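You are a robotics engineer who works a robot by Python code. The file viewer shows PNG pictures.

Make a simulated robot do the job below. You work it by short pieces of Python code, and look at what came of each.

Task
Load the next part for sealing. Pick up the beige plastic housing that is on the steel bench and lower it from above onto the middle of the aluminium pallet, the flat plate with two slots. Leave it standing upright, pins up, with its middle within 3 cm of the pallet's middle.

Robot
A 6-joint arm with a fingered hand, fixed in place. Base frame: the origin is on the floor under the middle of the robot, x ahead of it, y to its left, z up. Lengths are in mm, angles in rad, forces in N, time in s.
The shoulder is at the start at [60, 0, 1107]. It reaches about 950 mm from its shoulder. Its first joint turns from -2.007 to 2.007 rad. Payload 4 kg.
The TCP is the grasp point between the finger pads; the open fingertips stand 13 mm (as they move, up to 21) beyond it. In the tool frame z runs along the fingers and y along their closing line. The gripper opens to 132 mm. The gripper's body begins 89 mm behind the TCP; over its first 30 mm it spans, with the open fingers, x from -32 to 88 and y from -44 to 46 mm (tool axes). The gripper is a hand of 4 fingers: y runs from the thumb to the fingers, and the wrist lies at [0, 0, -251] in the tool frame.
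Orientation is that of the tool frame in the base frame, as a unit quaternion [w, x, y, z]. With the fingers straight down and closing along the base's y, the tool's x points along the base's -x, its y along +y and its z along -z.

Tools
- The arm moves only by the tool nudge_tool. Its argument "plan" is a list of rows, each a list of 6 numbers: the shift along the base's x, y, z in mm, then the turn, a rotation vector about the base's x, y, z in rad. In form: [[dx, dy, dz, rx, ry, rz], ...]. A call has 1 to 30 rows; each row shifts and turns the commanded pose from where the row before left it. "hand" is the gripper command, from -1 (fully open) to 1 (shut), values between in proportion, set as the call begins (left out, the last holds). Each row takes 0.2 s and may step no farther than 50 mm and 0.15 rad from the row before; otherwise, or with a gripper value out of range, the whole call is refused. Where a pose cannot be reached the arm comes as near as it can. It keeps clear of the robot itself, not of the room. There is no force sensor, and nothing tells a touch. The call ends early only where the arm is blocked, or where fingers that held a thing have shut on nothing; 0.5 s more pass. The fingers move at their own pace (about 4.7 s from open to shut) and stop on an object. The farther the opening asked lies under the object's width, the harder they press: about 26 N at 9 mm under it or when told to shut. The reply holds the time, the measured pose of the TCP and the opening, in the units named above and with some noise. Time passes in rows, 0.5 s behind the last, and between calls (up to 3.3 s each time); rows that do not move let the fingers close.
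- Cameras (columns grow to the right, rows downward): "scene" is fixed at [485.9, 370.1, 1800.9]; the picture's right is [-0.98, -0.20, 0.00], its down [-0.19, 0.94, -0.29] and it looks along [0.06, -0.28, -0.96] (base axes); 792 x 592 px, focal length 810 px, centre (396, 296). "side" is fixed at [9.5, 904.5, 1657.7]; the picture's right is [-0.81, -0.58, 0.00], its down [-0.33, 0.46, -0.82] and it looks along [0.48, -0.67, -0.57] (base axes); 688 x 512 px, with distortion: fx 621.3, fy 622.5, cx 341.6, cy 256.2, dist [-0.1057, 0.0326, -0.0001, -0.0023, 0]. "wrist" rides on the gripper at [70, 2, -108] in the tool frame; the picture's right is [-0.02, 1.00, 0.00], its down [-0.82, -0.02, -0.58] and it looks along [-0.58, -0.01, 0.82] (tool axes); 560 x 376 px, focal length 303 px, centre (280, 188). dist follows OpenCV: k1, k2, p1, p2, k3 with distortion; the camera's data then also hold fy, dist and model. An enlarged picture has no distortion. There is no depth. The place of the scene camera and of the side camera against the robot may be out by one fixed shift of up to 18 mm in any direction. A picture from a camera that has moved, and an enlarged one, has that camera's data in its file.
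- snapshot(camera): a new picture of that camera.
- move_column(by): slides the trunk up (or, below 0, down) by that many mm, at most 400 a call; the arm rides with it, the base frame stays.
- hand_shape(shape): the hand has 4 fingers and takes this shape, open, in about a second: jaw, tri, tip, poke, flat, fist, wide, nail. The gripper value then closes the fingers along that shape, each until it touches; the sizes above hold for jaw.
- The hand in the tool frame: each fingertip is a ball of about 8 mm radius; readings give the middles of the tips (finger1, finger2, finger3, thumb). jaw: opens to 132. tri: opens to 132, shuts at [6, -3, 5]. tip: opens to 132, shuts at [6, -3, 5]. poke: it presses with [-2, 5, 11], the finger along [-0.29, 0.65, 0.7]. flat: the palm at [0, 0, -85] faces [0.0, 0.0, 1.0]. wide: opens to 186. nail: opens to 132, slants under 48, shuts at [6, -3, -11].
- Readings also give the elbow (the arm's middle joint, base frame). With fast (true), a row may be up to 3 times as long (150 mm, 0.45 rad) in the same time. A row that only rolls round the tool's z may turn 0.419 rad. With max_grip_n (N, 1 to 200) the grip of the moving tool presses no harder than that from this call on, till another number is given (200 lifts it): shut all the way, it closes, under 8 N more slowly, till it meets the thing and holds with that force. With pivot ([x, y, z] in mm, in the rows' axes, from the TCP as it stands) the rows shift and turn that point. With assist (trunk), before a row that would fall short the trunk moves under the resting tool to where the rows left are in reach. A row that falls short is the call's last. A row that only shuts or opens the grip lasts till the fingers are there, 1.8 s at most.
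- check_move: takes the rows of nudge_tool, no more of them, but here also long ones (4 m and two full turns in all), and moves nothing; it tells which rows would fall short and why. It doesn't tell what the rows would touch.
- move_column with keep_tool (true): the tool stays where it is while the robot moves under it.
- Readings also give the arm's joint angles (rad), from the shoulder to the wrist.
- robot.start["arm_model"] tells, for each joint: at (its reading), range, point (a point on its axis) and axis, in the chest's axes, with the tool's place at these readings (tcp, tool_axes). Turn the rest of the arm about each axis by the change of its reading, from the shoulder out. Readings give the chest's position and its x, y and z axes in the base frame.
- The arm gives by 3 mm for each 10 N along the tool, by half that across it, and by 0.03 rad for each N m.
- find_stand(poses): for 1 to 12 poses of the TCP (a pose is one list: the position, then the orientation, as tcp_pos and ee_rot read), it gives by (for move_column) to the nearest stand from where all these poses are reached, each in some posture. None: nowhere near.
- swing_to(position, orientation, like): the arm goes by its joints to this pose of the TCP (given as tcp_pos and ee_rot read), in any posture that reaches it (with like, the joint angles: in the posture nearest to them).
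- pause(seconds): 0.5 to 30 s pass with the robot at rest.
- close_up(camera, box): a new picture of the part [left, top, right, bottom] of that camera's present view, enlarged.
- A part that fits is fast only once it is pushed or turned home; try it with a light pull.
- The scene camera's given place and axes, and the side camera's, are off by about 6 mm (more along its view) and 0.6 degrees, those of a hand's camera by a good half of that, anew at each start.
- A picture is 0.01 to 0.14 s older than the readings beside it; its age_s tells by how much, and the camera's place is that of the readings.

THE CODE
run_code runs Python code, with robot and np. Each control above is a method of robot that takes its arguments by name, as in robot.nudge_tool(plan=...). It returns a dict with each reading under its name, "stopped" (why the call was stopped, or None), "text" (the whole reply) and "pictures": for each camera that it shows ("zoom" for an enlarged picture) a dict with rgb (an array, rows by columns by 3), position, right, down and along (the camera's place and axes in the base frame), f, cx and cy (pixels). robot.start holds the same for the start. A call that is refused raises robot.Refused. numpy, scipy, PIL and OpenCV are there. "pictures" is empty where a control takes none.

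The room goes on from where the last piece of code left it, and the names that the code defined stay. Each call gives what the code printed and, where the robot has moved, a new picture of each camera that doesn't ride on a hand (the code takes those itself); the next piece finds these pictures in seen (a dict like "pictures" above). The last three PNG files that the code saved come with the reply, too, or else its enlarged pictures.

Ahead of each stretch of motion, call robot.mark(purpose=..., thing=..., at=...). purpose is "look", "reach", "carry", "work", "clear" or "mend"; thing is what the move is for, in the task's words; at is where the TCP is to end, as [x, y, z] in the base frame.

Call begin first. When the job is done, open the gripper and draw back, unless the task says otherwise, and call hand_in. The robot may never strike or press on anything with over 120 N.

Request:
begin()

```text
The code runs in /workdir/runs/start0.
time: 0.0
tcp_pos: [480.3, -49.9, 1171.9]
ee_rot: [0.0, 0.0, 1.0, 0.0]
opening: 132.1
shape: jaw
fingertips: [[17.3, 74.5, 5.0], [-17.5, 72.9, 5.4], [-18.6, -74.6, 4.6], [18.5, -74.3, 4.5]]
joint angles: [0.119, 0.234, 0.0, 1.646, 0.0, 1.264, -1.689]
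elbow: [184.0, -14.2, 1478.0]
trunk travel left (down, up): [-814.0, 176.0]
chest position: [-0.2, -0.0, 1107.8]
chest axes: [[1.0, 0.0004, 0.0], [-0.0004, 1.0, 0.0], [0.0, 0.0, 1.0]]
at 0 s; pictures: scene, side
```

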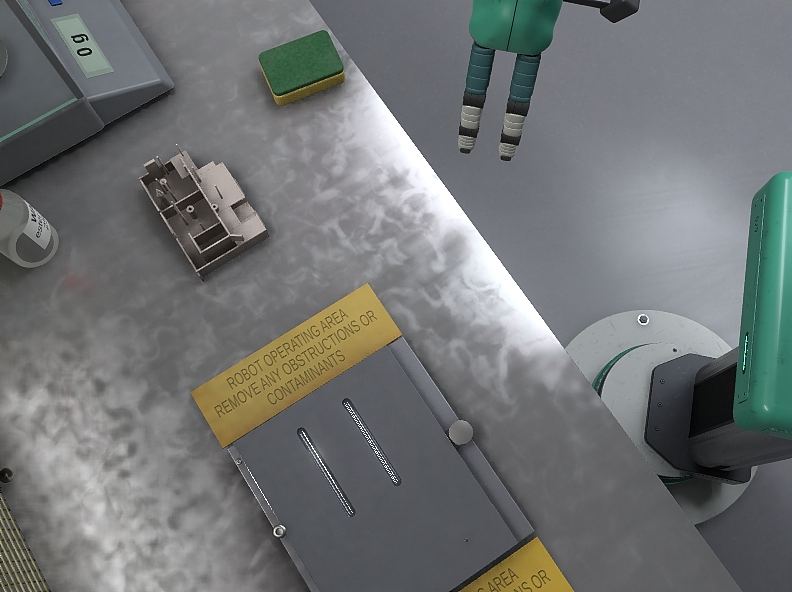

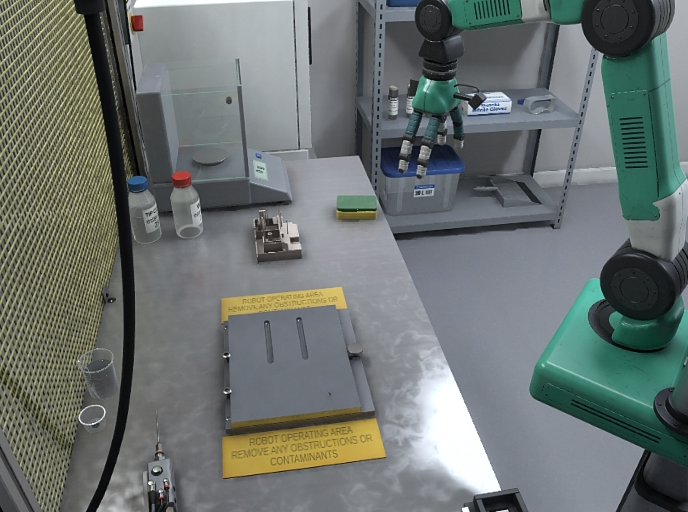

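```python
import numpy as np
from PIL import Image
S=robot.start
print(S.keys())
for k,v in S['pictures'].items():
    print(k,{a:b for a,b in v.items() if a!='rgb'})
print(S['arm_model'])
z1=robot.close_up(camera='scene',box=[120,125,290,295])
z2=robot.close_up(camera='side',box=[230,190,330,280])
w=robot.snapshot(camera='wrist')
for n,z in (('z1',z1),('z2',z2),('w',w)):
    for k,v in z['pictures'].items():
        print(k,v['rgb'].shape,{a:b for a,b in v.items() if a!='rgb'})
        Image.fromarray(v['rgb']).save(n+'.png')
```

```text
dict_keys(['stopped', 'text', 'time', 'tcp_pos', 'ee_rot', 'opening', 'shape', 'fingertips', 'joint angles', 'elbow', 'trunk travel left (down, up)', 'chest position', 'chest axes', 'pictures', 'arm_model'])
scene {'position': array([ 485.9,  370.1, 1800.9]), 'right': array([-0.9803, -0.1973,  0.    ]), 'down': array([-0.1888,  0.9382, -0.2899]), 'along': array([ 0.0572, -0.2842, -0.9571]), 'f': 810.4, 'cx': 396.0, 'cy': 296.0, 'age_s': 0.036}
wrist {'position': array([ 411. ,  -48.2, 1279.6]), 'right': array([ 2.400e-02,  9.997e-01, -7.000e-04]), 'down': array([ 0.815 , -0.0191,  0.5792]), 'along': array([ 0.579 , -0.0144, -0.8152]), 'f': 303.0, 'cx': 280.0, 'cy': 188.0, 'age_s': 0.045}
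side {'position': array([   9.5,  904.5, 1657.7]), 'right': array([-0.8138, -0.5812,  0.    ]), 'down': array([-0.3302,  0.4624, -0.8229]), 'along': array([ 0.4782, -0.6697, -0.5682]), 'f': 621.3, 'cx': 341.6, 'cy': 256.2, 'fy': 622.5, 'dist': array([-1.057e-01,  3.260e-02, -1.000e-04, -2.300e-03,  0.000e+00]), 'model': 'radial', 'age_s': 0.029}
{'at': [0.11921, 0.23318, 0.0, 1.6455, 0.0, 1.26292, -1.69035], 'range': [[-1.95477, 1.95477], [-0.31416, 2.70526], [0.0, 0.0], [0.03491, 2.56563], [-2.86234, 2.86234], [-2.00713, 2.00713], [-3.00197, 3.00197]], 'point': [[60.0, 0.0, -100.0], [60.0, 0.0, 0.0], [86.8, -3.2, 113.8], [185.4, -15.0, 370.7], [287.5, -27.2, 377.1], [480.7, -50.4, 315.2], [480.7, -50.4, 245.2]], 'axis': [[0.0, 0.0, -1.0], [0.1189, 0.9929, 0.0], [0.0, 0.0, 0.0], [0.1189, 0.9929, 0.0], [0.9462, -0.1133, -0.3031], [0.1188, 0.9929, -0.0001], [-0.0001, -0.0001, -1.0]], 'slides': [False, False, False, False, False, False, False], 'tcp': [480.6, -50.4, 63.9], 'tool_axes': [[-1.0, -0.0004, 0.0001], [-0.0004, 1.0, -0.0001], [-0.0001, -0.0001, -1.0]]}
zoom (592, 792, 3) {'position': array([ 485.9,  370.1, 1800.9]), 'right': array([-0.9803, -0.1973,  0.    ]), 'down': array([-0.1888,  0.9382, -0.2899]), 'along': array([ 0.0572, -0.2842, -0.9571]), 'f': 2822.1, 'cx': 1061.1, 'cy': 595.5, 'age_s': 0.036}
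zoom (510, 688, 3) {'position': array([   9.5,  904.5, 1657.7]), 'right': array([-0.8138, -0.5812,  0.    ]), 'down': array([-0.3302,  0.4624, -0.8229]), 'along': array([ 0.4782, -0.6697, -0.5682]), 'f': 3509.9, 'cx': 692.9, 'cy': 374.7, 'age_s': 0.029}
wrist (376, 560, 3) {'position': array([ 411. ,  -48.2, 1279.6]), 'right': array([ 2.400e-02,  9.997e-01, -7.000e-04]), 'down': array([ 0.815 , -0.0191,  0.5792]), 'along': array([ 0.579 , -0.0144, -0.8152]), 'f': 303.0, 'cx': 280.0, 'cy': 188.0, 'age_s': 0.045}
at 0 s; pictures: z1.png, z2.png, w.png
```

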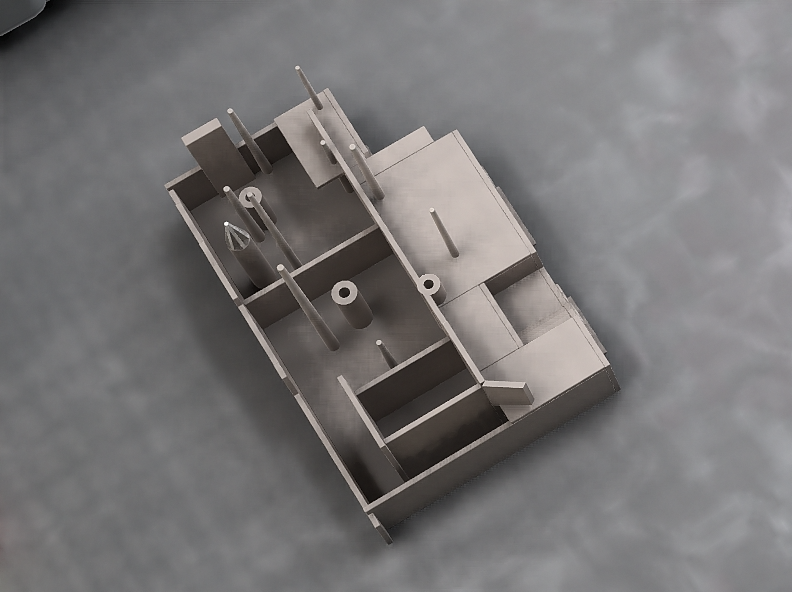

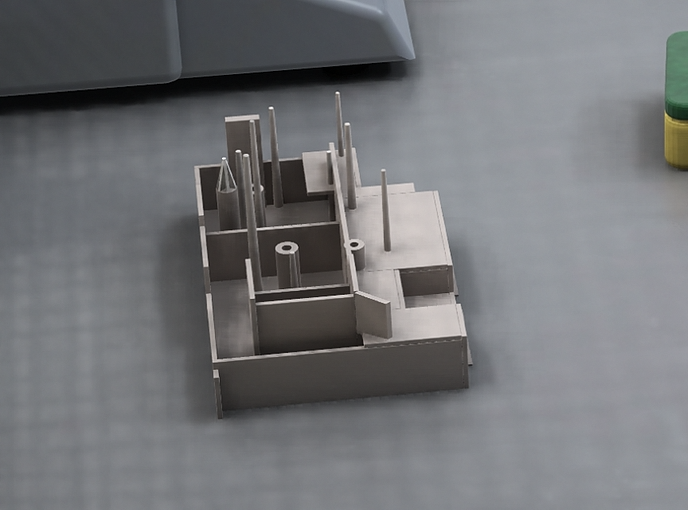

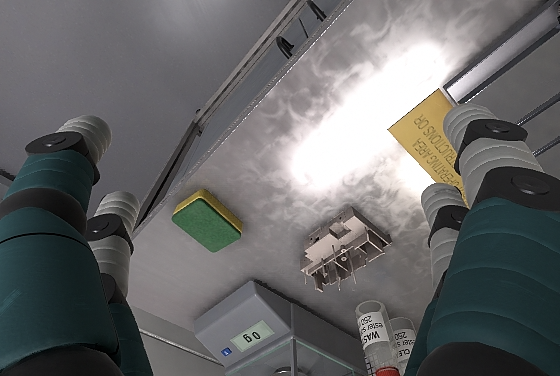

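```python
Z1=z1['pictures']['zoom'];Z2=z2['pictures']['zoom'];W0=w['pictures']['wrist']
Z3=robot.close_up(camera='scene',box=[180,270,600,592])['pictures']['zoom']
Z4=robot.close_up(camera='side',box=[190,275,410,485])['pictures']['zoom']
Z5=robot.close_up(camera='wrist',box=[280,195,410,300])['pictures']['zoom']
for n,v in (('z3',Z3),('z4',Z4),('z5',Z5)):
    print(v['rgb'].shape,{a:b for a,b in v.items() if a!='rgb'})
    Image.fromarray(v['rgb']).save(n+'.png')
def ray(c,u,v):
    d=c['along']+c['right']*(u-c['cx'])/c['f']+c['down']*(v-c['cy'])/c.get('fy',c['f'])
    return np.array(c['position']),d/np.linalg.norm(d)
def tri(*obs):
    A=np.zeros((3,3));b=np.zeros(3);R=[]
    for c,u,v in obs:
        p,d=ray(c,u,v);M=np.eye(3)-np.outer(d,d);A+=M;b+=M@p;R.append((p,M))
    X=np.linalg.solve(A,b)
    return X.round(1),[round(float(np.linalg.norm(M@(X-p))),1) for p,M in R]
def onz(c,u,v,z):
    p,d=ray(c,u,v);return p+d*(z-p[2])/d[2]
def proj(c,X):
    q=np.array(X)-c['position'];zz=q@c['along']
    return np.array([c['cx']+c['f']*(q@c['right'])/zz,c['cy']+c.get('fy',c['f'])*(q@c['down'])/zz])
for n,a,b in [('pin far',(297,68),(337,93)),('pin plat',(432,210),(384,171)),('boss',(344,291),(287,246)),('corner far left top',(166,185),(195,167)),('near left top',(367,511),(214,362)),('near right top',(609,365),(466,336)),('near right bot',(619,388),(468,386)),('tab bot',(390,543),(220,418)),('plat far right',(456,130),(437,191))]:
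    print(n,tri((Z1,*a),(Z2,*b)))
```

```text
(592, 792, 3) {'position': array([ 485.9,  370.1, 1800.9]), 'right': array([-0.9803, -0.1973,  0.    ]), 'down': array([-0.1888,  0.9382, -0.2899]), 'along': array([ 0.0572, -0.2842, -0.9571]), 'f': 1490.0, 'cx': 407.0, 'cy': 47.8, 'age_s': 0.036}
(510, 688, 3) {'position': array([   9.5,  904.5, 1657.7]), 'right': array([-0.8138, -0.5812,  0.    ]), 'down': array([-0.3302,  0.4624, -0.8229]), 'along': array([ 0.4782, -0.6697, -0.5682]), 'f': 1480.0, 'cx': 444.6, 'cy': -44.9, 'age_s': 0.029}
(376, 560, 3) {'position': array([ 411. ,  -48.2, 1279.6]), 'right': array([ 2.400e-02,  9.997e-01, -7.000e-04]), 'down': array([ 0.815 , -0.0191,  0.5792]), 'along': array([ 0.579 , -0.0144, -0.8152]), 'f': 1084.9, 'cx': 47.2, 'cy': -25.1, 'age_s': 0.045}
pin far (array([825.6,  -5.6, 955.8]), [6.5, 6.5])
pin plat (array([766. ,  37.3, 961.8]), [6.0, 6.0])
boss (array([799.4,  57.7, 926. ]), [6.6, 6.6])
corner far left top (array([870.5,  31.4, 923.5]), [7.1, 7.1])
near left top (array([772.3, 130.3, 922.6]), [6.6, 6.6])
near right top (array([705.7,  65.3, 925.1]), [5.9, 5.9])
near right bot (array([706.1,  64.6, 901.8]), [6.0, 6.0])
tab bot (array([768.7, 133.5, 900.5]), [6.5, 6.5])
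plat far right (array([777.4,  -6.9, 926.8]), [6.2, 6.2])
at 0 s; pictures: z3.png, z4.png, z5.png
```

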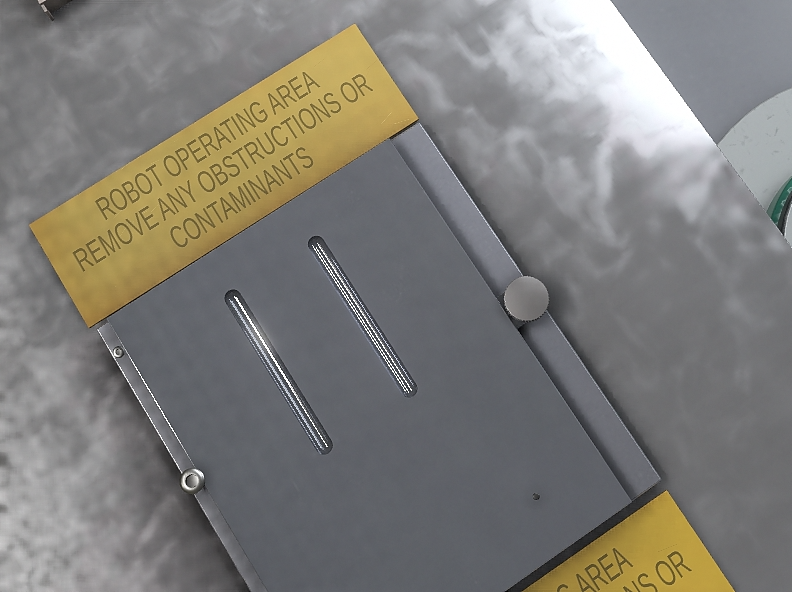

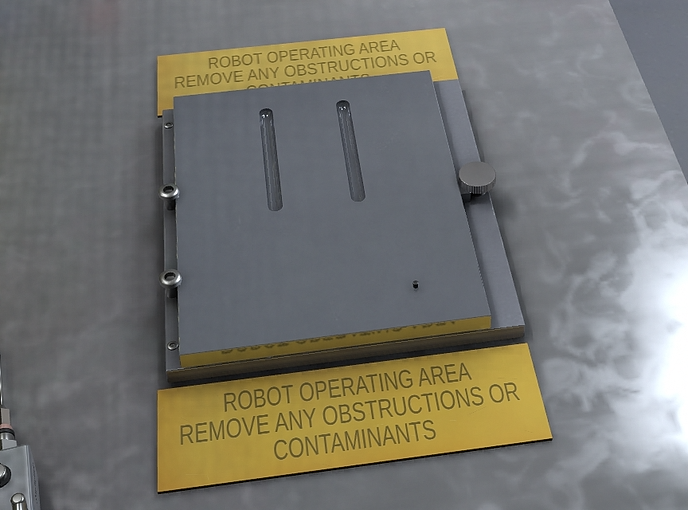

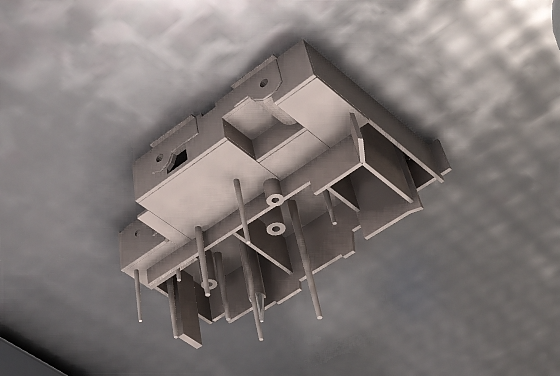

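```python
Z6=robot.close_up(camera='scene',box=[430,70,560,175])['pictures']['zoom']
Z7=robot.close_up(camera='side',box=[380,100,490,190])['pictures']['zoom']
Z8=robot.close_up(camera='wrist',box=[370,10,560,200])['pictures']['zoom']
for n,v in (('z6',Z6),('z7',Z7),('z8',Z8)):
    print(v['rgb'].shape,{a:b for a,b in v.items() if a!='rgb'})
    Image.fromarray(v['rgb']).save(n+'.png')
from scipy.spatial.transform import Rotation as Rot
def R_of(q): return Rot.from_quat([q[1],q[2],q[3],q[0]]).as_matrix()
tips=[np.array(S['tcp_pos'])+R_of(S['ee_rot'])@np.array(t) for t in S['fingertips']]
for t in tips: print(t,proj(Z6,t),proj(Z7,t))
```

```text
(592, 792, 3) {'position': array([ 485.9,  370.1, 1800.9]), 'right': array([-0.9803, -0.1973,  0.    ]), 'down': array([-0.1888,  0.9382, -0.2899]), 'along': array([ 0.0572, -0.2842, -0.9571]), 'f': 4569.2, 'cx': -162.2, 'cy': 1274.2, 'age_s': 0.036}
(510, 688, 3) {'position': array([   9.5,  904.5, 1657.7]), 'right': array([-0.8138, -0.5812,  0.    ]), 'down': array([-0.3302,  0.4624, -0.8229]), 'along': array([ 0.4782, -0.6697, -0.5682]), 'f': 3447.9, 'cx': -180.9, 'cy': 876.8, 'age_s': 0.029}
(376, 560, 3) {'position': array([ 411. ,  -48.2, 1279.6]), 'right': array([ 2.400e-02,  9.997e-01, -7.000e-04]), 'down': array([ 0.815 , -0.0191,  0.5792]), 'along': array([ 0.579 , -0.0144, -0.8152]), 'f': 599.6, 'cx': 5.9, 'cy': 352.3, 'age_s': 0.045}
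[ 463.    24.6 1166.9] [426.19412374 390.93383916] [271.42280654 391.45200183]
[ 497.8   23.  1166.5] [205.2529058  343.01973246] [178.44102956 362.14099301]
[ 498.9 -124.5 1167.3] [ 356.24294268 -453.97499982] [392.26236223 205.8687973 ]
[ 461.8 -124.2 1167.4] [ 580.41242365 -414.83177648] [488.40545796 231.51228777]
at 0 s; pictures: z6.png, z7.png, z8.png
```

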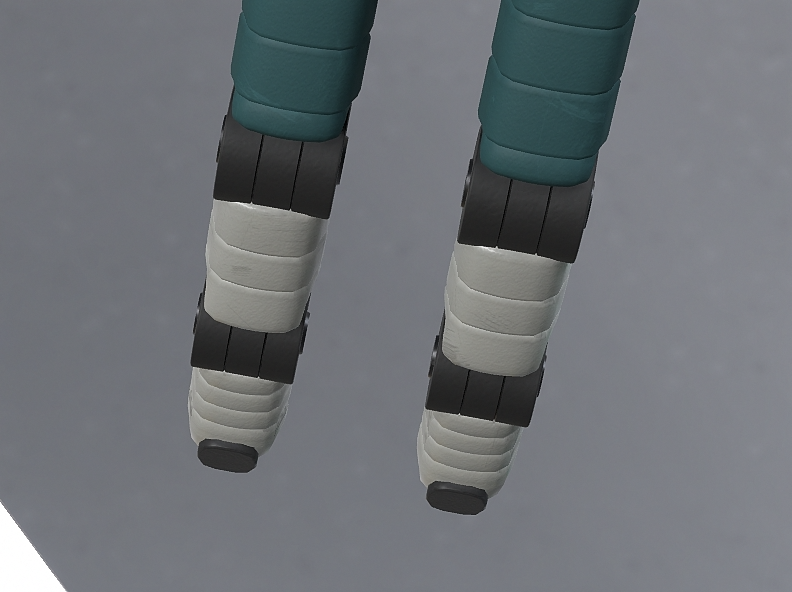

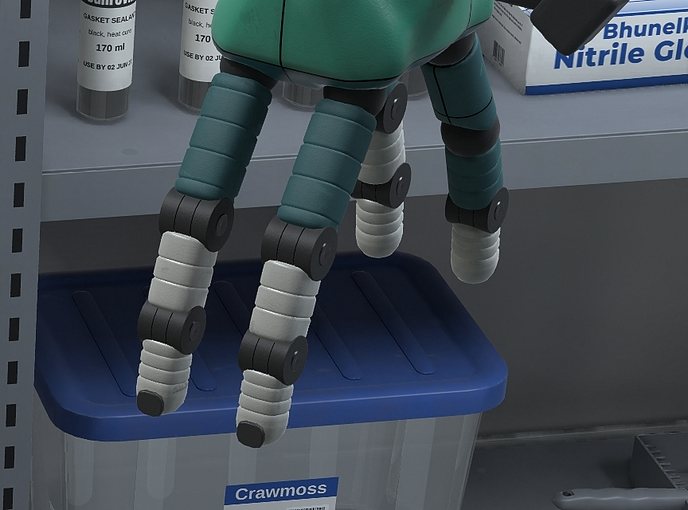

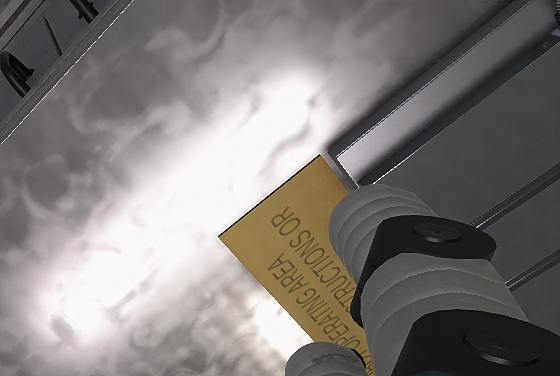

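```python
from scipy.optimize import least_squares
for z,n in ((Z1,'scene'),(Z3,'scene'),(Z6,'scene'),(Z2,'side'),(Z4,'side'),(Z7,'side'),(Z5,'wrist'),(Z8,'wrist'),(W0,'wrist')): z['name']=n
pts={
'pin far':[(Z1,297,68),(Z2,337,93),(Z5,140,320)],
'pin plat':[(Z1,432,210),(Z2,384,171),(Z5,248,241)],
'pin near':[(Z1,280,267),(Z2,246,155),(Z5,320,318)],
'boss':[(Z1,344,291),(Z2,287,246),(Z5,276,229)],
'boss2':[(Z1,428,284),(Z2,354,244),(Z5,274,200)],
'FLt':[(Z1,166,185),(Z2,195,167)],
'NLt':[(Z1,367,511),(Z2,214,362),(Z5,443,181)],
'NRt':[(Z1,609,365),(Z2,466,336),(Z5,315,75)],
'NRb':[(Z1,619,388),(Z2,468,386),(Z5,304,41)],
'tabb':[(Z1,390,543),(Z2,220,418)],
'platFR':[(Z1,456,130),(Z2,437,191),(Z5,136,202)],
'FRt':[(Z1,328,88),(Z2,356,149),(Z5,121,270)],
'lab1':[(Z3,356,23),(Z4,445,28),(Z8,218,236)],
'lab2':[(Z3,418,119),(Z8,321,154)],
'lab3':[(Z3,29,225),(Z4,157,56)],
'lab4':[(Z3,668,491),(Z4,527,343)],
'palFR':[(Z3,391,140),(Z4,430,71)],
'palFL':[(Z3,111,322),(Z4,174,96)],
'palNR':[(Z3,632,501),(Z4,490,315)],
'knob':[(Z3,526,298),(Z4,477,174)],
'screw':[(Z3,192,481),(Z4,169,191)],
'palpin':[(Z3,535,496),(Z4,415,283)],
'baseNR':[(Z3,661,482),(Z4,524,324)],
'baseFR':[(Z3,421,124),(Z4,459,80),(Z8,336,157)],
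}
known=[(tips[0],Z6,462,463),(tips[1],Z6,234,421),(tips[0],Z7,263,422),(tips[1],Z7,161,391),(tips[2],Z7,378,234),(tips[3],Z7,474,260)]
def corr(c,p):
    i={'scene':0,'side':1,'wrist':2}[c['name']]
    t=p[6*i:6*i+3];r=p[6*i+3:6*i+6]
    M=np.array([c['right'],c['down'],c['along']]).T
    M2=M@Rot.from_rotvec(r).as_matrix()
    d=dict(c);d['position']=c['position']+M@t+(p[18:21] if i<2 else 0)
    d['right'],d['down'],d['along']=M2.T
    return d
def solve():
    names=list(pts)
    X0=np.concatenate([tri(*pts[n])[0] for n in names])
    def res(x):
        p=x[:21];r=[]
        for i in range(3):
            s=1 if i<2 else .55
            r+=list(p[6*i:6*i+3]/(s*np.array([3.5,3.5,6])))+list(p[6*i+3:6*i+6]/(s*0.007))
        r+=list(p[18:21]/8)
        for j,n in enumerate(names):
            X=x[21+3*j:24+3*j]
            for c,u,v in pts[n]:
                r+=list((proj(corr(c,p),X)-[u,v])/1.5)
        for X,c,u,v in known:
            r+=list((proj(corr(c,p),X)-[u,v])/(c['f']/700))
        # bench is level
        zs=[x[21+3*names.index(n)+2] for n in ('lab1','lab2','lab3','lab4')]
        zs+=[x[21+3*names.index(n)+2]+1 for n in ('NRb','tabb')]
        r+=list((np.array(zs)-np.mean(zs))/1.0)
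        return np.array(r)
    o=least_squares(res,np.r_[np.zeros(21),X0],loss='soft_l1',x_scale='jac')
    P=o.x[:21];X={n:o.x[21+3*j:24+3*j] for j,n in enumerate(names)}
    cov=np.linalg.inv(o.jac.T@o.jac);sd=np.sqrt(np.diag(cov))
    print(o.cost,P.round(4))
    for j,n in enumerate(names): print(n,X[n].round(1),sd[21+3*j:24+3*j].round(1),[ (proj(corr(c,P),X[n])-[u,v]).round(1).tolist() for c,u,v in pts[n]])
    return P,X
np.set_printoptions(suppress=True)
P,X=solve()
zp=np.mean([X[n][2] for n in ('palFR','palFL','palNR')])
NL=onz(corr(Z4,P),180,354,zp);print('NL',NL)
PC=(NL+X['palFR']+X['palFL']+X['palNR'])/4;print('pallet centre',PC)
print(np.linalg.norm(X['palFR']-X['palFL']),np.linalg.norm(X['palFR']-X['palNR']))
for a,b in (('NLt','FLt'),('NRt','NLt'),('NRt','platFR'),('palNR','palFR'),('palFR','palFL')):
    d=X[b]-X[a];print(a,b,np.linalg.norm(d),np.degrees(np.arctan2(d[1],d[0])))
```

```text
8.54303242554855 [-0.7785 -0.7325 -9.7087 -0.0015 -0.0072 -0.0037  1.0652  0.5973  3.9267
  0.0029  0.0015 -0.0016 -0.3931 -0.2349  3.2311  0.0024 -0.0018  0.0031
  1.5553 -8.2268  4.4964]
pin far [834.4 -17.3 958.8] [4.2 2.2 3.4] [[-0.1, -0.2], [0.2, 0.4], [0.2, 0.3]]
pin plat [773.6  26.6 965.6] [3.5 1.9 3.1] [[0.4, -0.0], [-0.3, 0.2], [-0.2, 0.4]]
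pin near [813.2  59.7 975.2] [3.8 1.9 3.1] [[0.1, 0.3], [-0.2, -0.3], [-0.3, -0.1]]
boss [806.8  47.6 930.2] [3.9 2.  3.5] [[0.1, 0.3], [0.2, 0.2], [-0.3, 0.7]]
boss2 [776.6  42.6 939.7] [3.6 1.9 3.4] [[-0.1, -0.5], [0.1, 0.4], [0.4, 0.1]]
FLt [878.9  21.  927.7] [4.8 2.4 4. ] [[-0.3, 0.2], [0.5, -0.0]]
NLt [778.7 121.2 927.9] [3.6 2.  3.5] [[-0.3, 0.2], [0.3, -0.2], [-0.0, -0.3]]
NRt [712.3  55.2 929.6] [3.  1.8 3.3] [[0.0, -0.0], [-0.2, -0.2], [-0.0, -0.3]]
NRb [712.7  54.9 906.4] [3.  1.9 3.5] [[0.0, 0.4], [-0.2, -0.1], [-0.6, -0.2]]
tabb [775.  124.6 906. ] [3.6 2.1 3.5] [[0.0, 0.1], [-0.0, -0.1]]
platFR [785.5 -18.2 930.4] [3.8 2.1 3.5] [[-0.2, -0.3], [-0.2, -0.4], [0.4, -1.0]]
FRt [833.2 -24.7 930.2] [4.3 2.3 3.7] [[0.2, 0.1], [-0.6, -0.6], [-0.2, -0.6]]
lab1 [583.8  87.6 907. ] [2.1 1.8 3.4] [[0.0, -0.0], [0.7, 0.4], [0.2, 0.7]]
lab2 [531.5 141.4 906.7] [1.9 1.9 3.5] [[1.2, -0.0], [0.2, 1.3]]
lab3 [753.3 255.6 907.1] [3.4 2.7 3.5] [[-0.2, 0.0], [0.2, 0.2]]
lab4 [344.7 331.3 907.1] [2.  3.  3.4] [[-0.4, 0.2], [0.5, -0.0]]
palFR [544.7 163.4 929.3] [1.8 2.2 3.6] [[-0.2, 0.1], [0.2, -0.0]]
palFL [683.1 304.4 932.3] [2.7 3.  3.7] [[-0.4, 0.2], [0.6, 0.0]]
palNR [367.3 341.7 928.4] [2.  3.1 3.5] [[-0.4, 0.2], [0.5, -0.1]]
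knob [446.9 241.2 932.1] [1.6 2.5 3.4] [[0.0, -0.0], [-0.0, 0.0]]
screw [614.5 381.5 931.1] [2.4 3.4 3.6] [[0.3, -0.2], [-0.4, -0.0]]
palpin [421.7 350.  931.1] [1.9 3.1 3.5] [[0.1, -0.0], [-0.1, 0.0]]
baseNR [350.7 327.3 917.5] [2.  3.  3.6] [[0.3, -0.1], [-0.3, 0.1]]
baseFR [529.6 146.  915.7] [1.7 2.  3.3] [[-0.3, -0.8], [-0.4, 0.2], [0.3, -0.5]]
NL [506.39899644 482.3796327  929.99535471]
pallet centre [525.3644375  322.9631274  929.99535471]
197.578899294003 251.53841515666377
NLt FLt 141.70023501477618 -45.01709242840046
NRt NLt 93.58129859772437 44.807068826688855
NRt platFR 103.65852612292983 -45.08365451433749
palNR palFR 251.53841515666377 -45.13409431327836
palFR palFL 197.578899294003 45.5531177995405
at 0 s; pictures: none, as the robot has not moved
```

```python
U=np.array([1,-1,0])/2**.5;V=np.array([1,1,0])/2**.5
O=X['NRb'].copy()
def hc(x): d=x-O;return np.array([d@U,d@V,d[2]]).round(1)
def onv(c,u,v,vv):
    p,d=ray(corr(c,P),u,v);t=(vv-(p-O)@V)/(d@V);return p+t*d
for n in list(pts)[:12]: print(n,hc(X[n]))
for u,v in ((536,251),(577,316),(484,282),(523,346),(425,126)):
    print((u,v),hc(onz(corr(Z1,P),u,v,930)))
print('left wall from wrist')
for u,v in ((443,181),(418,193),(356,255),(300,281),(301,291),(278,303),(276,302),(230,322),(213,322)):
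    print((u,v),hc(onv(Z5,u,v,93)))
print('right wall from wrist')
for u,v in ((222,118),(226,139),(264,83),(159,158),(186,149),(168,175),(151,146),(192,115),(232,86),(274,56)):
    print((u,v),hc(onv(Z5,u,v,0)))
A=robot.close_up(camera='scene',box=[130,165,230,285])['pictures']['zoom']
B=robot.close_up(camera='wrist',box=[298,203,395,295])['pictures']['zoom']
C=robot.close_up(camera='side',box=[245,203,310,268])['pictures']['zoom']
for n,v in (('a',A),('b',B),('c',C)):
    im=Image.fromarray(v['rgb']);im.resize((im.width*3//2,im.height*3//2),Image.LANCZOS).save(n+'.png')
```

```text
pin far [137.1  35.1  52.4]
pin plat [63.  23.1 59.2]
pin near [67.7 74.5 68.7]
boss [71.8 61.4 23.8]
boss2 [53.9 36.5 33.2]
FLt [141.5  93.5  21.2]
NLt [-0.2 93.6 21.5]
NRt [-0.5  0.  23.1]
NRb [0. 0. 0.]
tabb [-5.2 93.4 -0.5]
platFR [103.1  -0.1  24. ]
FRt [141.5  28.9  23.7]
(536, 251) [48.7 -0.4 23.6]
(577, 316) [20.5  0.  23.6]
(484, 282) [48.6 20.1 23.6]
(523, 346) [21.1 20.8 23.6]
(425, 126) [110.4   8.   23.6]
left wall from wrist
(443, 181) [-0.4 93.  22.2]
(418, 193) [12.7 93.  20.5]
(356, 255) [51.6 93.  32.8]
(300, 281) [83.9 93.  28.9]
(301, 291) [84.6 93.  34.4]
(278, 303) [98.5 93.  33.4]
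(276, 302) [99.5 93.  32.3]
(230, 322) [128.2  93.   28.2]
(213, 322) [138.6  93.   22.5]
right wall from wrist
(222, 118) [48.9  0.  10.9]
(226, 139) [48.9  0.  24.3]
(264, 83) [23.9 -0.   8. ]
(159, 158) [87.2 -0.   8. ]
(186, 149) [71.1 -0.  14. ]
(168, 175) [83.2 -0.  21.6]
(151, 146) [91.1 -0.  -2.9]
(192, 115) [64.8  0.  -3.7]
(232, 86) [40.4  0.  -3.7]
(274, 56) [15.7 -0.  -3.4]
at 0 s; pictures: a.png, b.png, c.png
```

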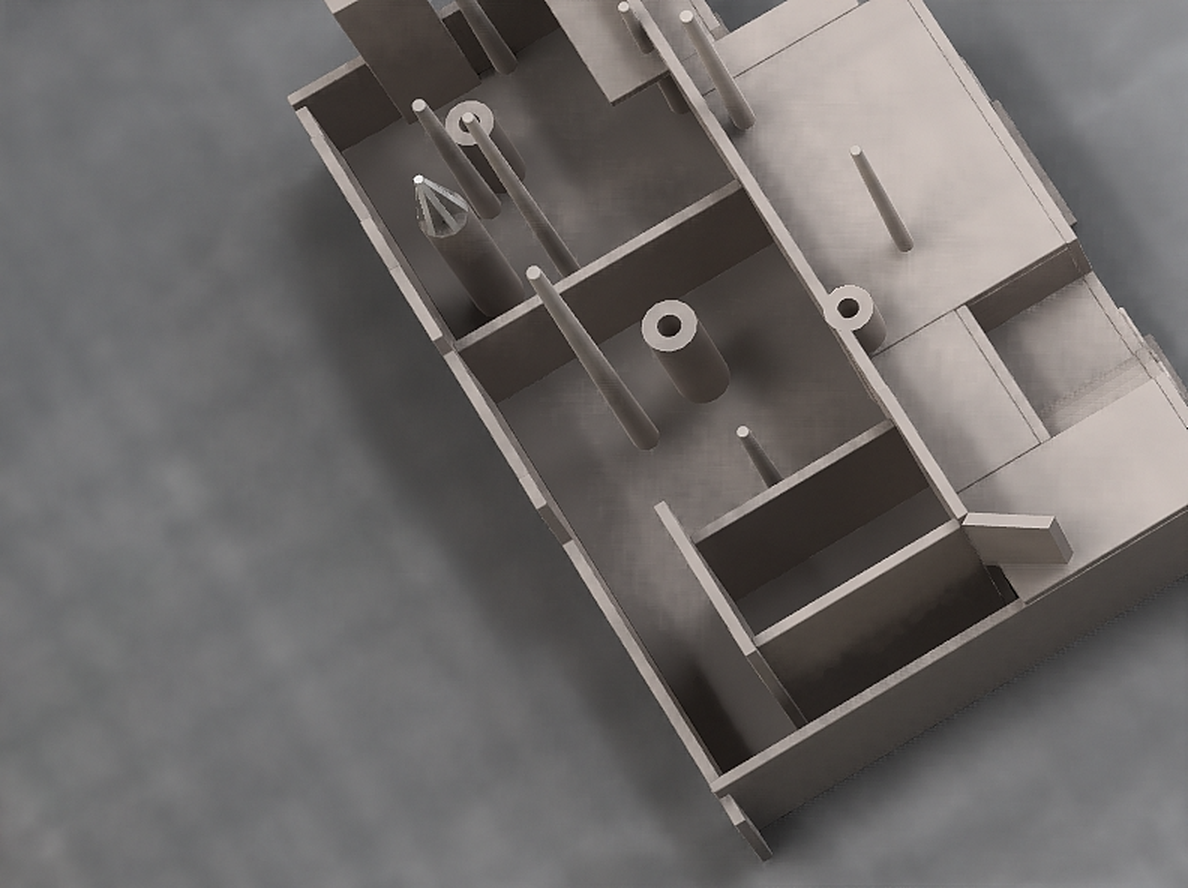

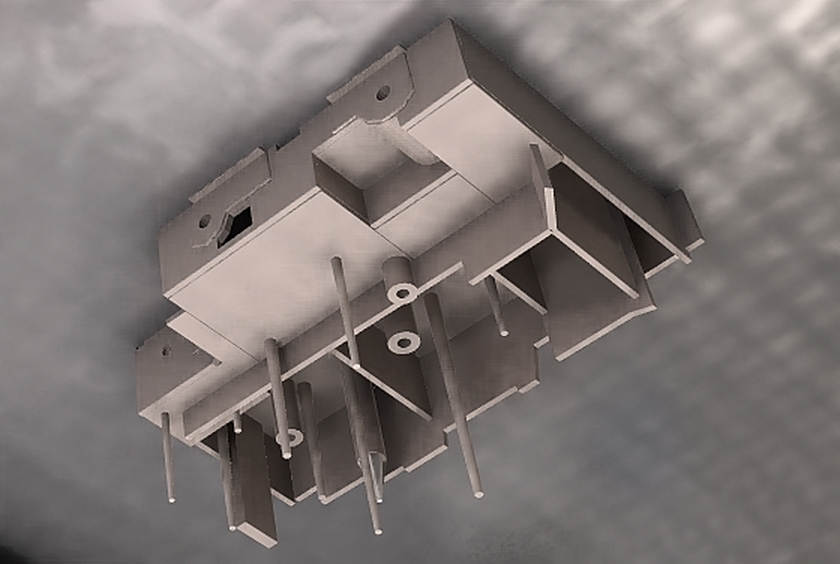

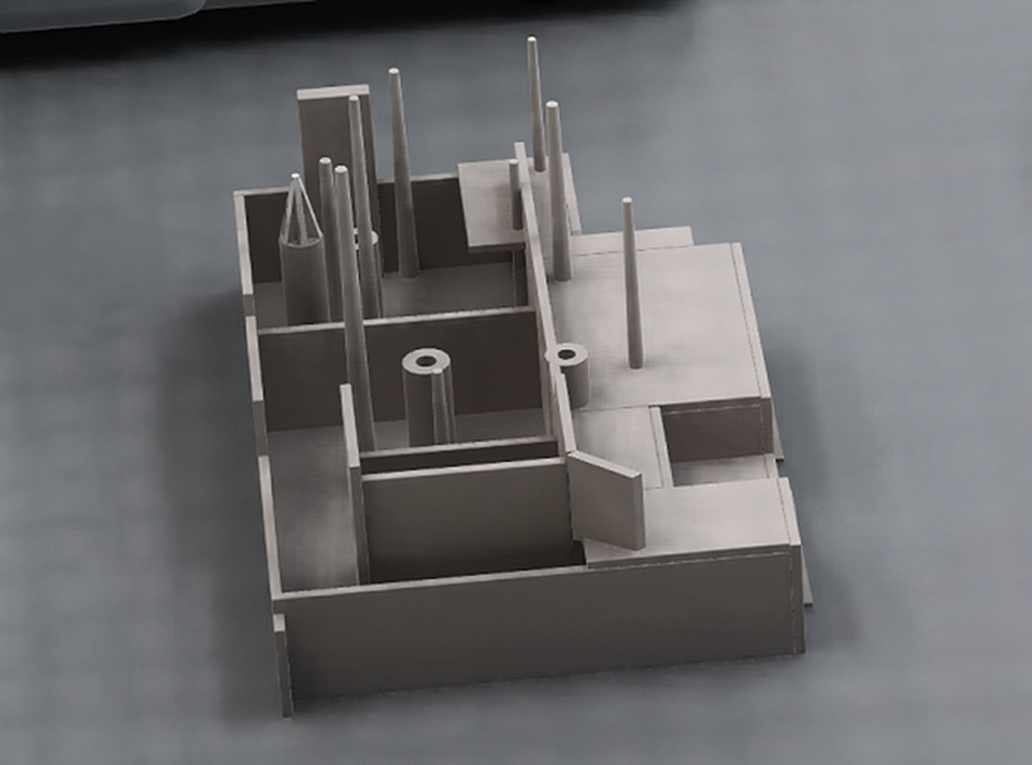

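```python
R0=R_of([0,0,1,0])
def quat(R):
    q=Rot.from_matrix(R).as_quat();return [float(q[3]),float(q[0]),float(q[1]),float(q[2])]
def Rg(th,ph):
    Rz=Rot.from_rotvec([0,0,-np.pi/4]).as_matrix()@R0
    # fingers point toward +U by th, toward +V by ph
    return Rot.from_rotvec(U*np.radians(ph)).as_matrix()@Rot.from_rotvec(-V*np.radians(th)).as_matrix()@Rz
G=O+74*U+46.8*V+[0,0,17]
for th,ph in ((0,0),(10,3),(12,4),(14,3),(14,4),(16,4),(18,4),(20,4)):
    R=Rg(th,ph);t=G-R[:,2]*10
    wr=t-251*R[:,2]
    print(th,ph,R[:,2].round(3),t.round(1),'wrist',wr.round(0),np.hypot(wr[0]-60,wr[1]).round(1))
    rv=Rot.from_matrix(R@R0.T).as_rotvec()
    r=robot.check_move(plan=[[float(a) for a in np.r_[t-np.array(S['tcp_pos']),rv]]])
    print('  ',r['text'])
    print('  ',robot.find_stand(poses=[[float(a) for a in t]+quat(R)])['text'])
```

```text
0 0 [ 0.  0. -1.] [798.1  35.6 933.4] wrist [ 798.   36. 1184.] 738.9
   would fall short: row 1 (row 1: the arm is stretched; short by 69.0 mm and 0.14 rad; no clear posture reaches the last pose from here; it does with the tool turned by [0.0, -0.524, 0.0] rad about the base axes; with assist the robot looks for a place from which the rows are in reach)
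fingertips at the last pose, as now bent (base frame): [[838.0, 100.0, 928.0], [863.0, 75.0, 928.0], [759.0, -30.0, 928.0], [733.0, -4.0, 928.0]]
   by: None
10 3 [ 0.159 -0.086 -0.983] [796.5  36.5 933.3] wrist [ 757.   58. 1180.] 698.9
   would fall short: row 1 (row 1: the arm is stretched; short by 13.0 mm and 0.017 rad; no clear posture reaches the last pose from here; it does with the tool turned by [0.0, -0.262, 0.017] rad about the base axes; with assist the robot looks for a place from which the rows are in reach)
fingertips at the last pose, as now bent (base frame): [[837.0, 101.0, 928.0], [862.0, 75.0, 934.0], [758.0, -29.0, 927.0], [733.0, -4.0, 921.0]]
   by: None
12 4 [ 0.195 -0.099 -0.976] [796.1  36.6 933.2] wrist [ 747.   61. 1178.] 689.9
   every row is in reach
fingertips at the last pose, as now bent (base frame): [[837.0, 100.0, 929.0], [862.0, 75.0, 936.0], [758.0, -29.0, 926.0], [733.0, -4.0, 919.0]]
   by: None
14 3 [ 0.207 -0.135 -0.969] [796.   37.  933.1] wrist [ 744.   71. 1176.] 687.7
   every row is in reach
fingertips at the last pose, as now bent (base frame): [[837.0, 101.0, 927.0], [862.0, 76.0, 936.0], [757.0, -29.0, 928.0], [733.0, -4.0, 919.0]]
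   by: None
14 4 [ 0.219 -0.123 -0.968] [795.9  36.9 933.1] wrist [ 741.   68. 1176.] 684.3
   every row is in reach
fingertips at the last pose, as now bent (base frame): [[837.0, 101.0, 928.0], [862.0, 75.0, 937.0], [757.0, -29.0, 927.0], [733.0, -4.0, 918.0]]
   by: None
16 4 [ 0.242 -0.147 -0.959] [795.7  37.1 933. ] wrist [ 735.   74. 1174.] 678.9
   every row is in reach
fingertips at the last pose, as now bent (base frame): [[837.0, 101.0, 928.0], [861.0, 76.0, 937.0], [757.0, -29.0, 927.0], [733.0, -4.0, 917.0]]
   by: None
18 4 [ 0.265 -0.172 -0.949] [795.4  37.4 932.9] wrist [ 729.   80. 1171.] 673.6
   every row is in reach
fingertips at the last pose, as now bent (base frame): [[837.0, 101.0, 927.0], [861.0, 76.0, 938.0], [757.0, -29.0, 928.0], [733.0, -4.0, 917.0]]
   by: None
20 4 [ 0.288 -0.195 -0.937] [795.2  37.6 932.8] wrist [ 723.   87. 1168.] 668.5
   every row is in reach
fingertips at the last pose, as now bent (base frame): [[837.0, 101.0, 926.0], [861.0, 76.0, 939.0], [756.0, -28.0, 928.0], [733.0, -4.0, 916.0]]
   by: None
at 0 s; pictures: scene, side
```

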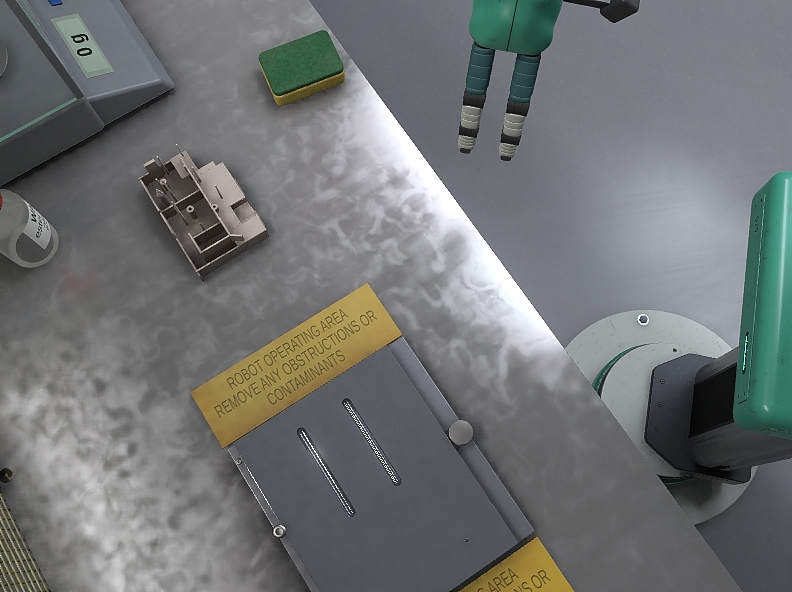

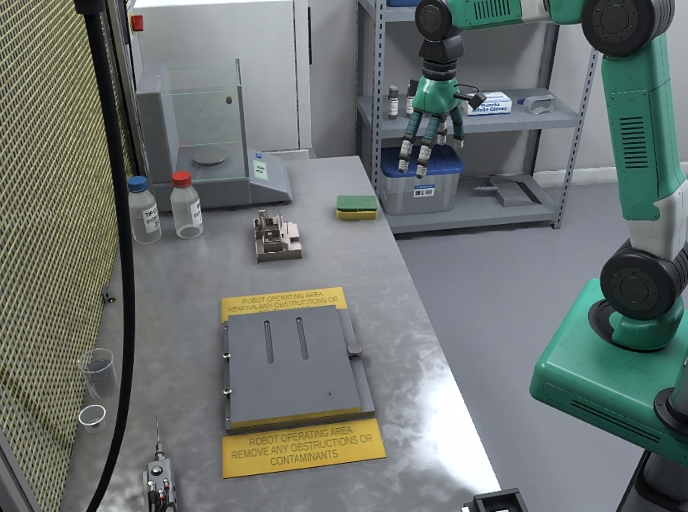

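```python
A['name']='scene'
for u,v in ((570,544),(541,507),(523,480),(452,356),(443,342),(393,266),(365,220),(315,138),(303,110)):
    print((u,v),hc(onv(A,u/1.5,v/1.5,92.7)))
RG=Rg(14,4)
G=O+75*U+46.8*V+[0,0,19]
TG=G-RG[:,2]*11.5
PRE=TG-RG[:,2]*100
cur_p=np.array(S['tcp_pos']);cur_R=R0.copy()
def ease(n):
    s=np.linspace(0,1,n+1);return (1-np.cos(np.pi*s))/2
def rows_to(p0,Ra,p1,Rb,n):
    rv=Rot.from_matrix(Rb@Ra.T).as_rotvec();e=np.diff(ease(n))
    return [[float(a) for a in np.r_[(p1-p0)*k,rv*k]] for k in e]
plan=rows_to(cur_p,cur_R,PRE,RG,13)
c=robot.check_move(plan=plan+rows_to(PRE,RG,TG,RG,8));print(c['text'])
if 'every row is in reach' in c['text']:
    robot.mark(purpose='reach',thing='beige plastic housing',at=[float(a) for a in TG])
    r=robot.nudge_tool(plan=plan,hand=-0.8);print(r['text']);print(PRE,quat(RG))
    cur_p=PRE.copy();cur_R=RG.copy()
    W1=robot.snapshot(camera='wrist')['pictures']['wrist']
    Image.fromarray(W1['rgb']).resize((1120,752),Image.LANCZOS).save('w1.png')
```

```text
(570, 544) [46.2 92.7 26.2]
(541, 507) [43.8 92.7 47.3]
(523, 480) [47.1 92.7 51.7]
(452, 356) [81.  92.7 32.9]
(443, 342) [83.2 92.7 34.1]
(393, 266) [93.2 92.7 44.8]
(365, 220) [103.3  92.7  43.4]
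(315, 138) [121.3  92.7  41.3]
(303, 110) [137.5  92.7  22.6]
every row is in reach
fingertips at the last pose, as now bent (base frame): [[838.0, 100.0, 932.0], [862.0, 75.0, 940.0], [758.0, -30.0, 930.0], [733.0, -5.0, 921.0]]
time: 3.1
tcp_pos: [773.4, 47.1, 1033.0]
ee_rot: [0.128, 0.383, 0.915, -0.014]
opening: 117.1
shape: jaw
fingertips: [[19.5, 66.7, 4.5], [-17.9, 67.0, 4.2], [-18.3, -67.0, 5.0], [17.7, -66.5, 5.6]]
joint angles: [-0.119, 1.086, 0.0, 0.545, -0.154, 1.307, -0.634]
elbow: [419.8, 43.9, 1253.8]
joints allow a turn about the tool's z of: [3.491, -2.269]
trunk travel left (down, up): [-814.0, 176.0]
chest position: [-0.2, -0.0, 1107.8]
chest axes: [[1.0, 0.0, 0.0], [0.0, 1.0, 0.0], [0.0, 0.0, 1.0]]
[ 774.38091476   48.66484134 1033.37290808] [0.12577991326609586, 0.38352901012146035, 0.9148068461276911, -0.014606371621076747]
at 3 s; pictures: scene, side, w1.png
```

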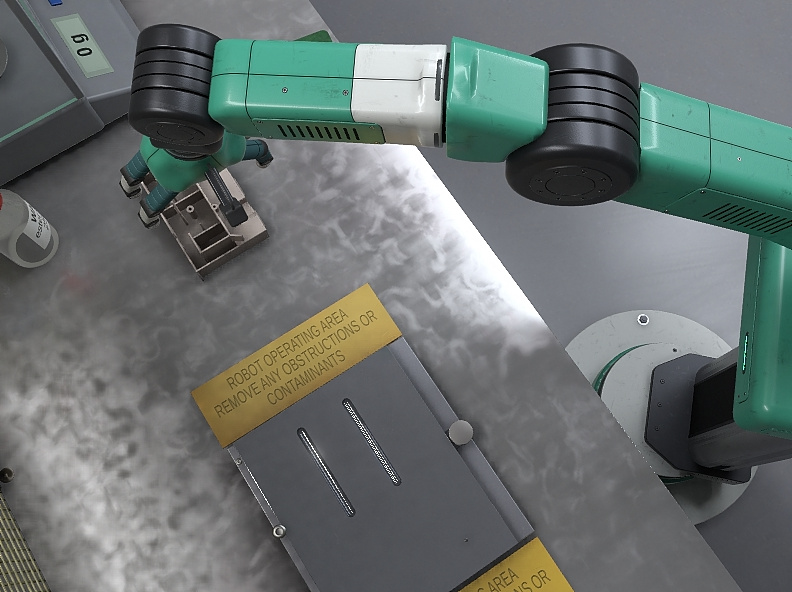

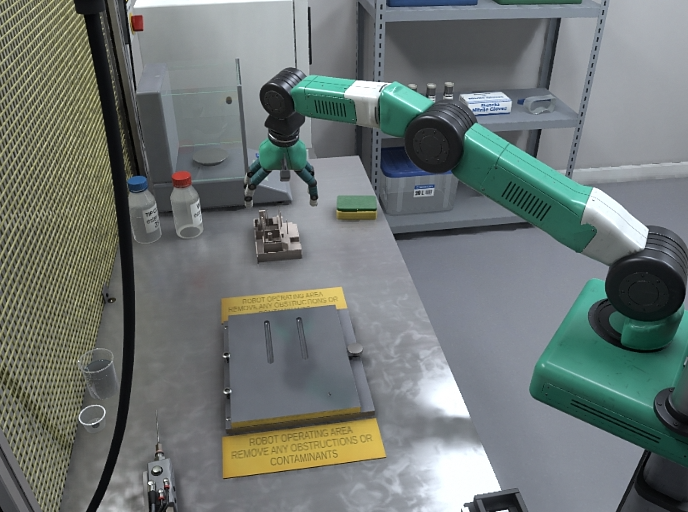

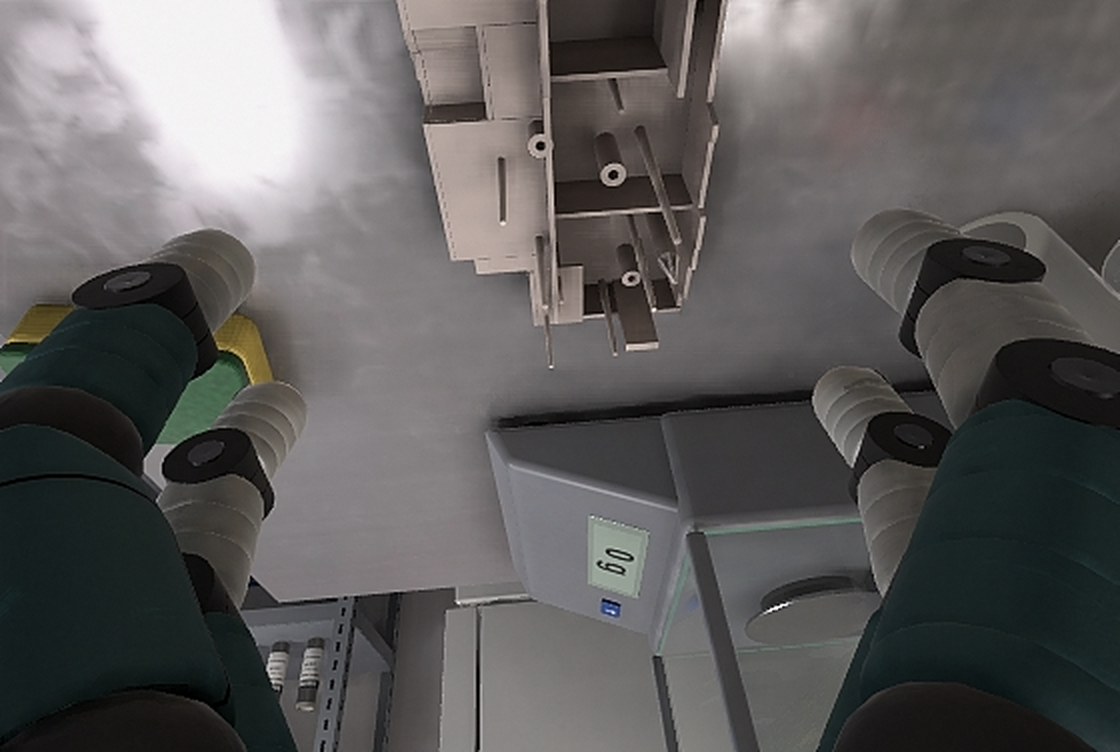

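```python
W1['name']='wrist'
Z9=robot.close_up(camera='wrist',box=[180,0,390,195])['pictures']['zoom'];Z9['name']='wrist'
Z10=robot.close_up(camera='side',box=[225,150,335,270])['pictures']['zoom'];Z10['name']='side'
from PIL import ImageDraw
def show(c,fn,Xs,k=2):
    im=Image.fromarray(c['rgb']);im=im.resize((im.width*k,im.height*k),Image.LANCZOS);d=ImageDraw.Draw(im)
    for n,x in Xs.items():
        u,v=proj(corr(c,P),x)*k;d.ellipse([u-2,v-2,u+2,v+2],fill='red');print(fn,n,round(u,1),round(v,1))
    im.save(fn)
show(Z9,'z9.png',{n:X[n] for n in list(pts)[:12]})
tips1=[np.array(r['tcp_pos'])+R_of(r['ee_rot'])@np.array(t) for t in r['fingertips']]
show(Z10,'z10.png',dict(enumerate(tips1)))
```

```text
z9.png pin far 507.4 717.6
z9.png pin plat 408.2 440.1
z9.png pin near 748.3 478.8
z9.png boss 625.8 349.1
z9.png boss2 483.9 292.7
z9.png FLt 756.5 608.0
z9.png NLt 873.0 -151.2
z9.png NRt 178.3 -111.5
z9.png NRb 199.0 -152.6
z9.png tabb 838.2 -233.0
z9.png platFR 314.1 512.0
z9.png FRt 473.7 637.0
z10.png 0 410.5 469.7
z10.png 1 402.6 363.5
z10.png 2 944.2 357.2
z10.png 3 958.1 458.3
at 3 s; pictures: z9.png, z10.png
```

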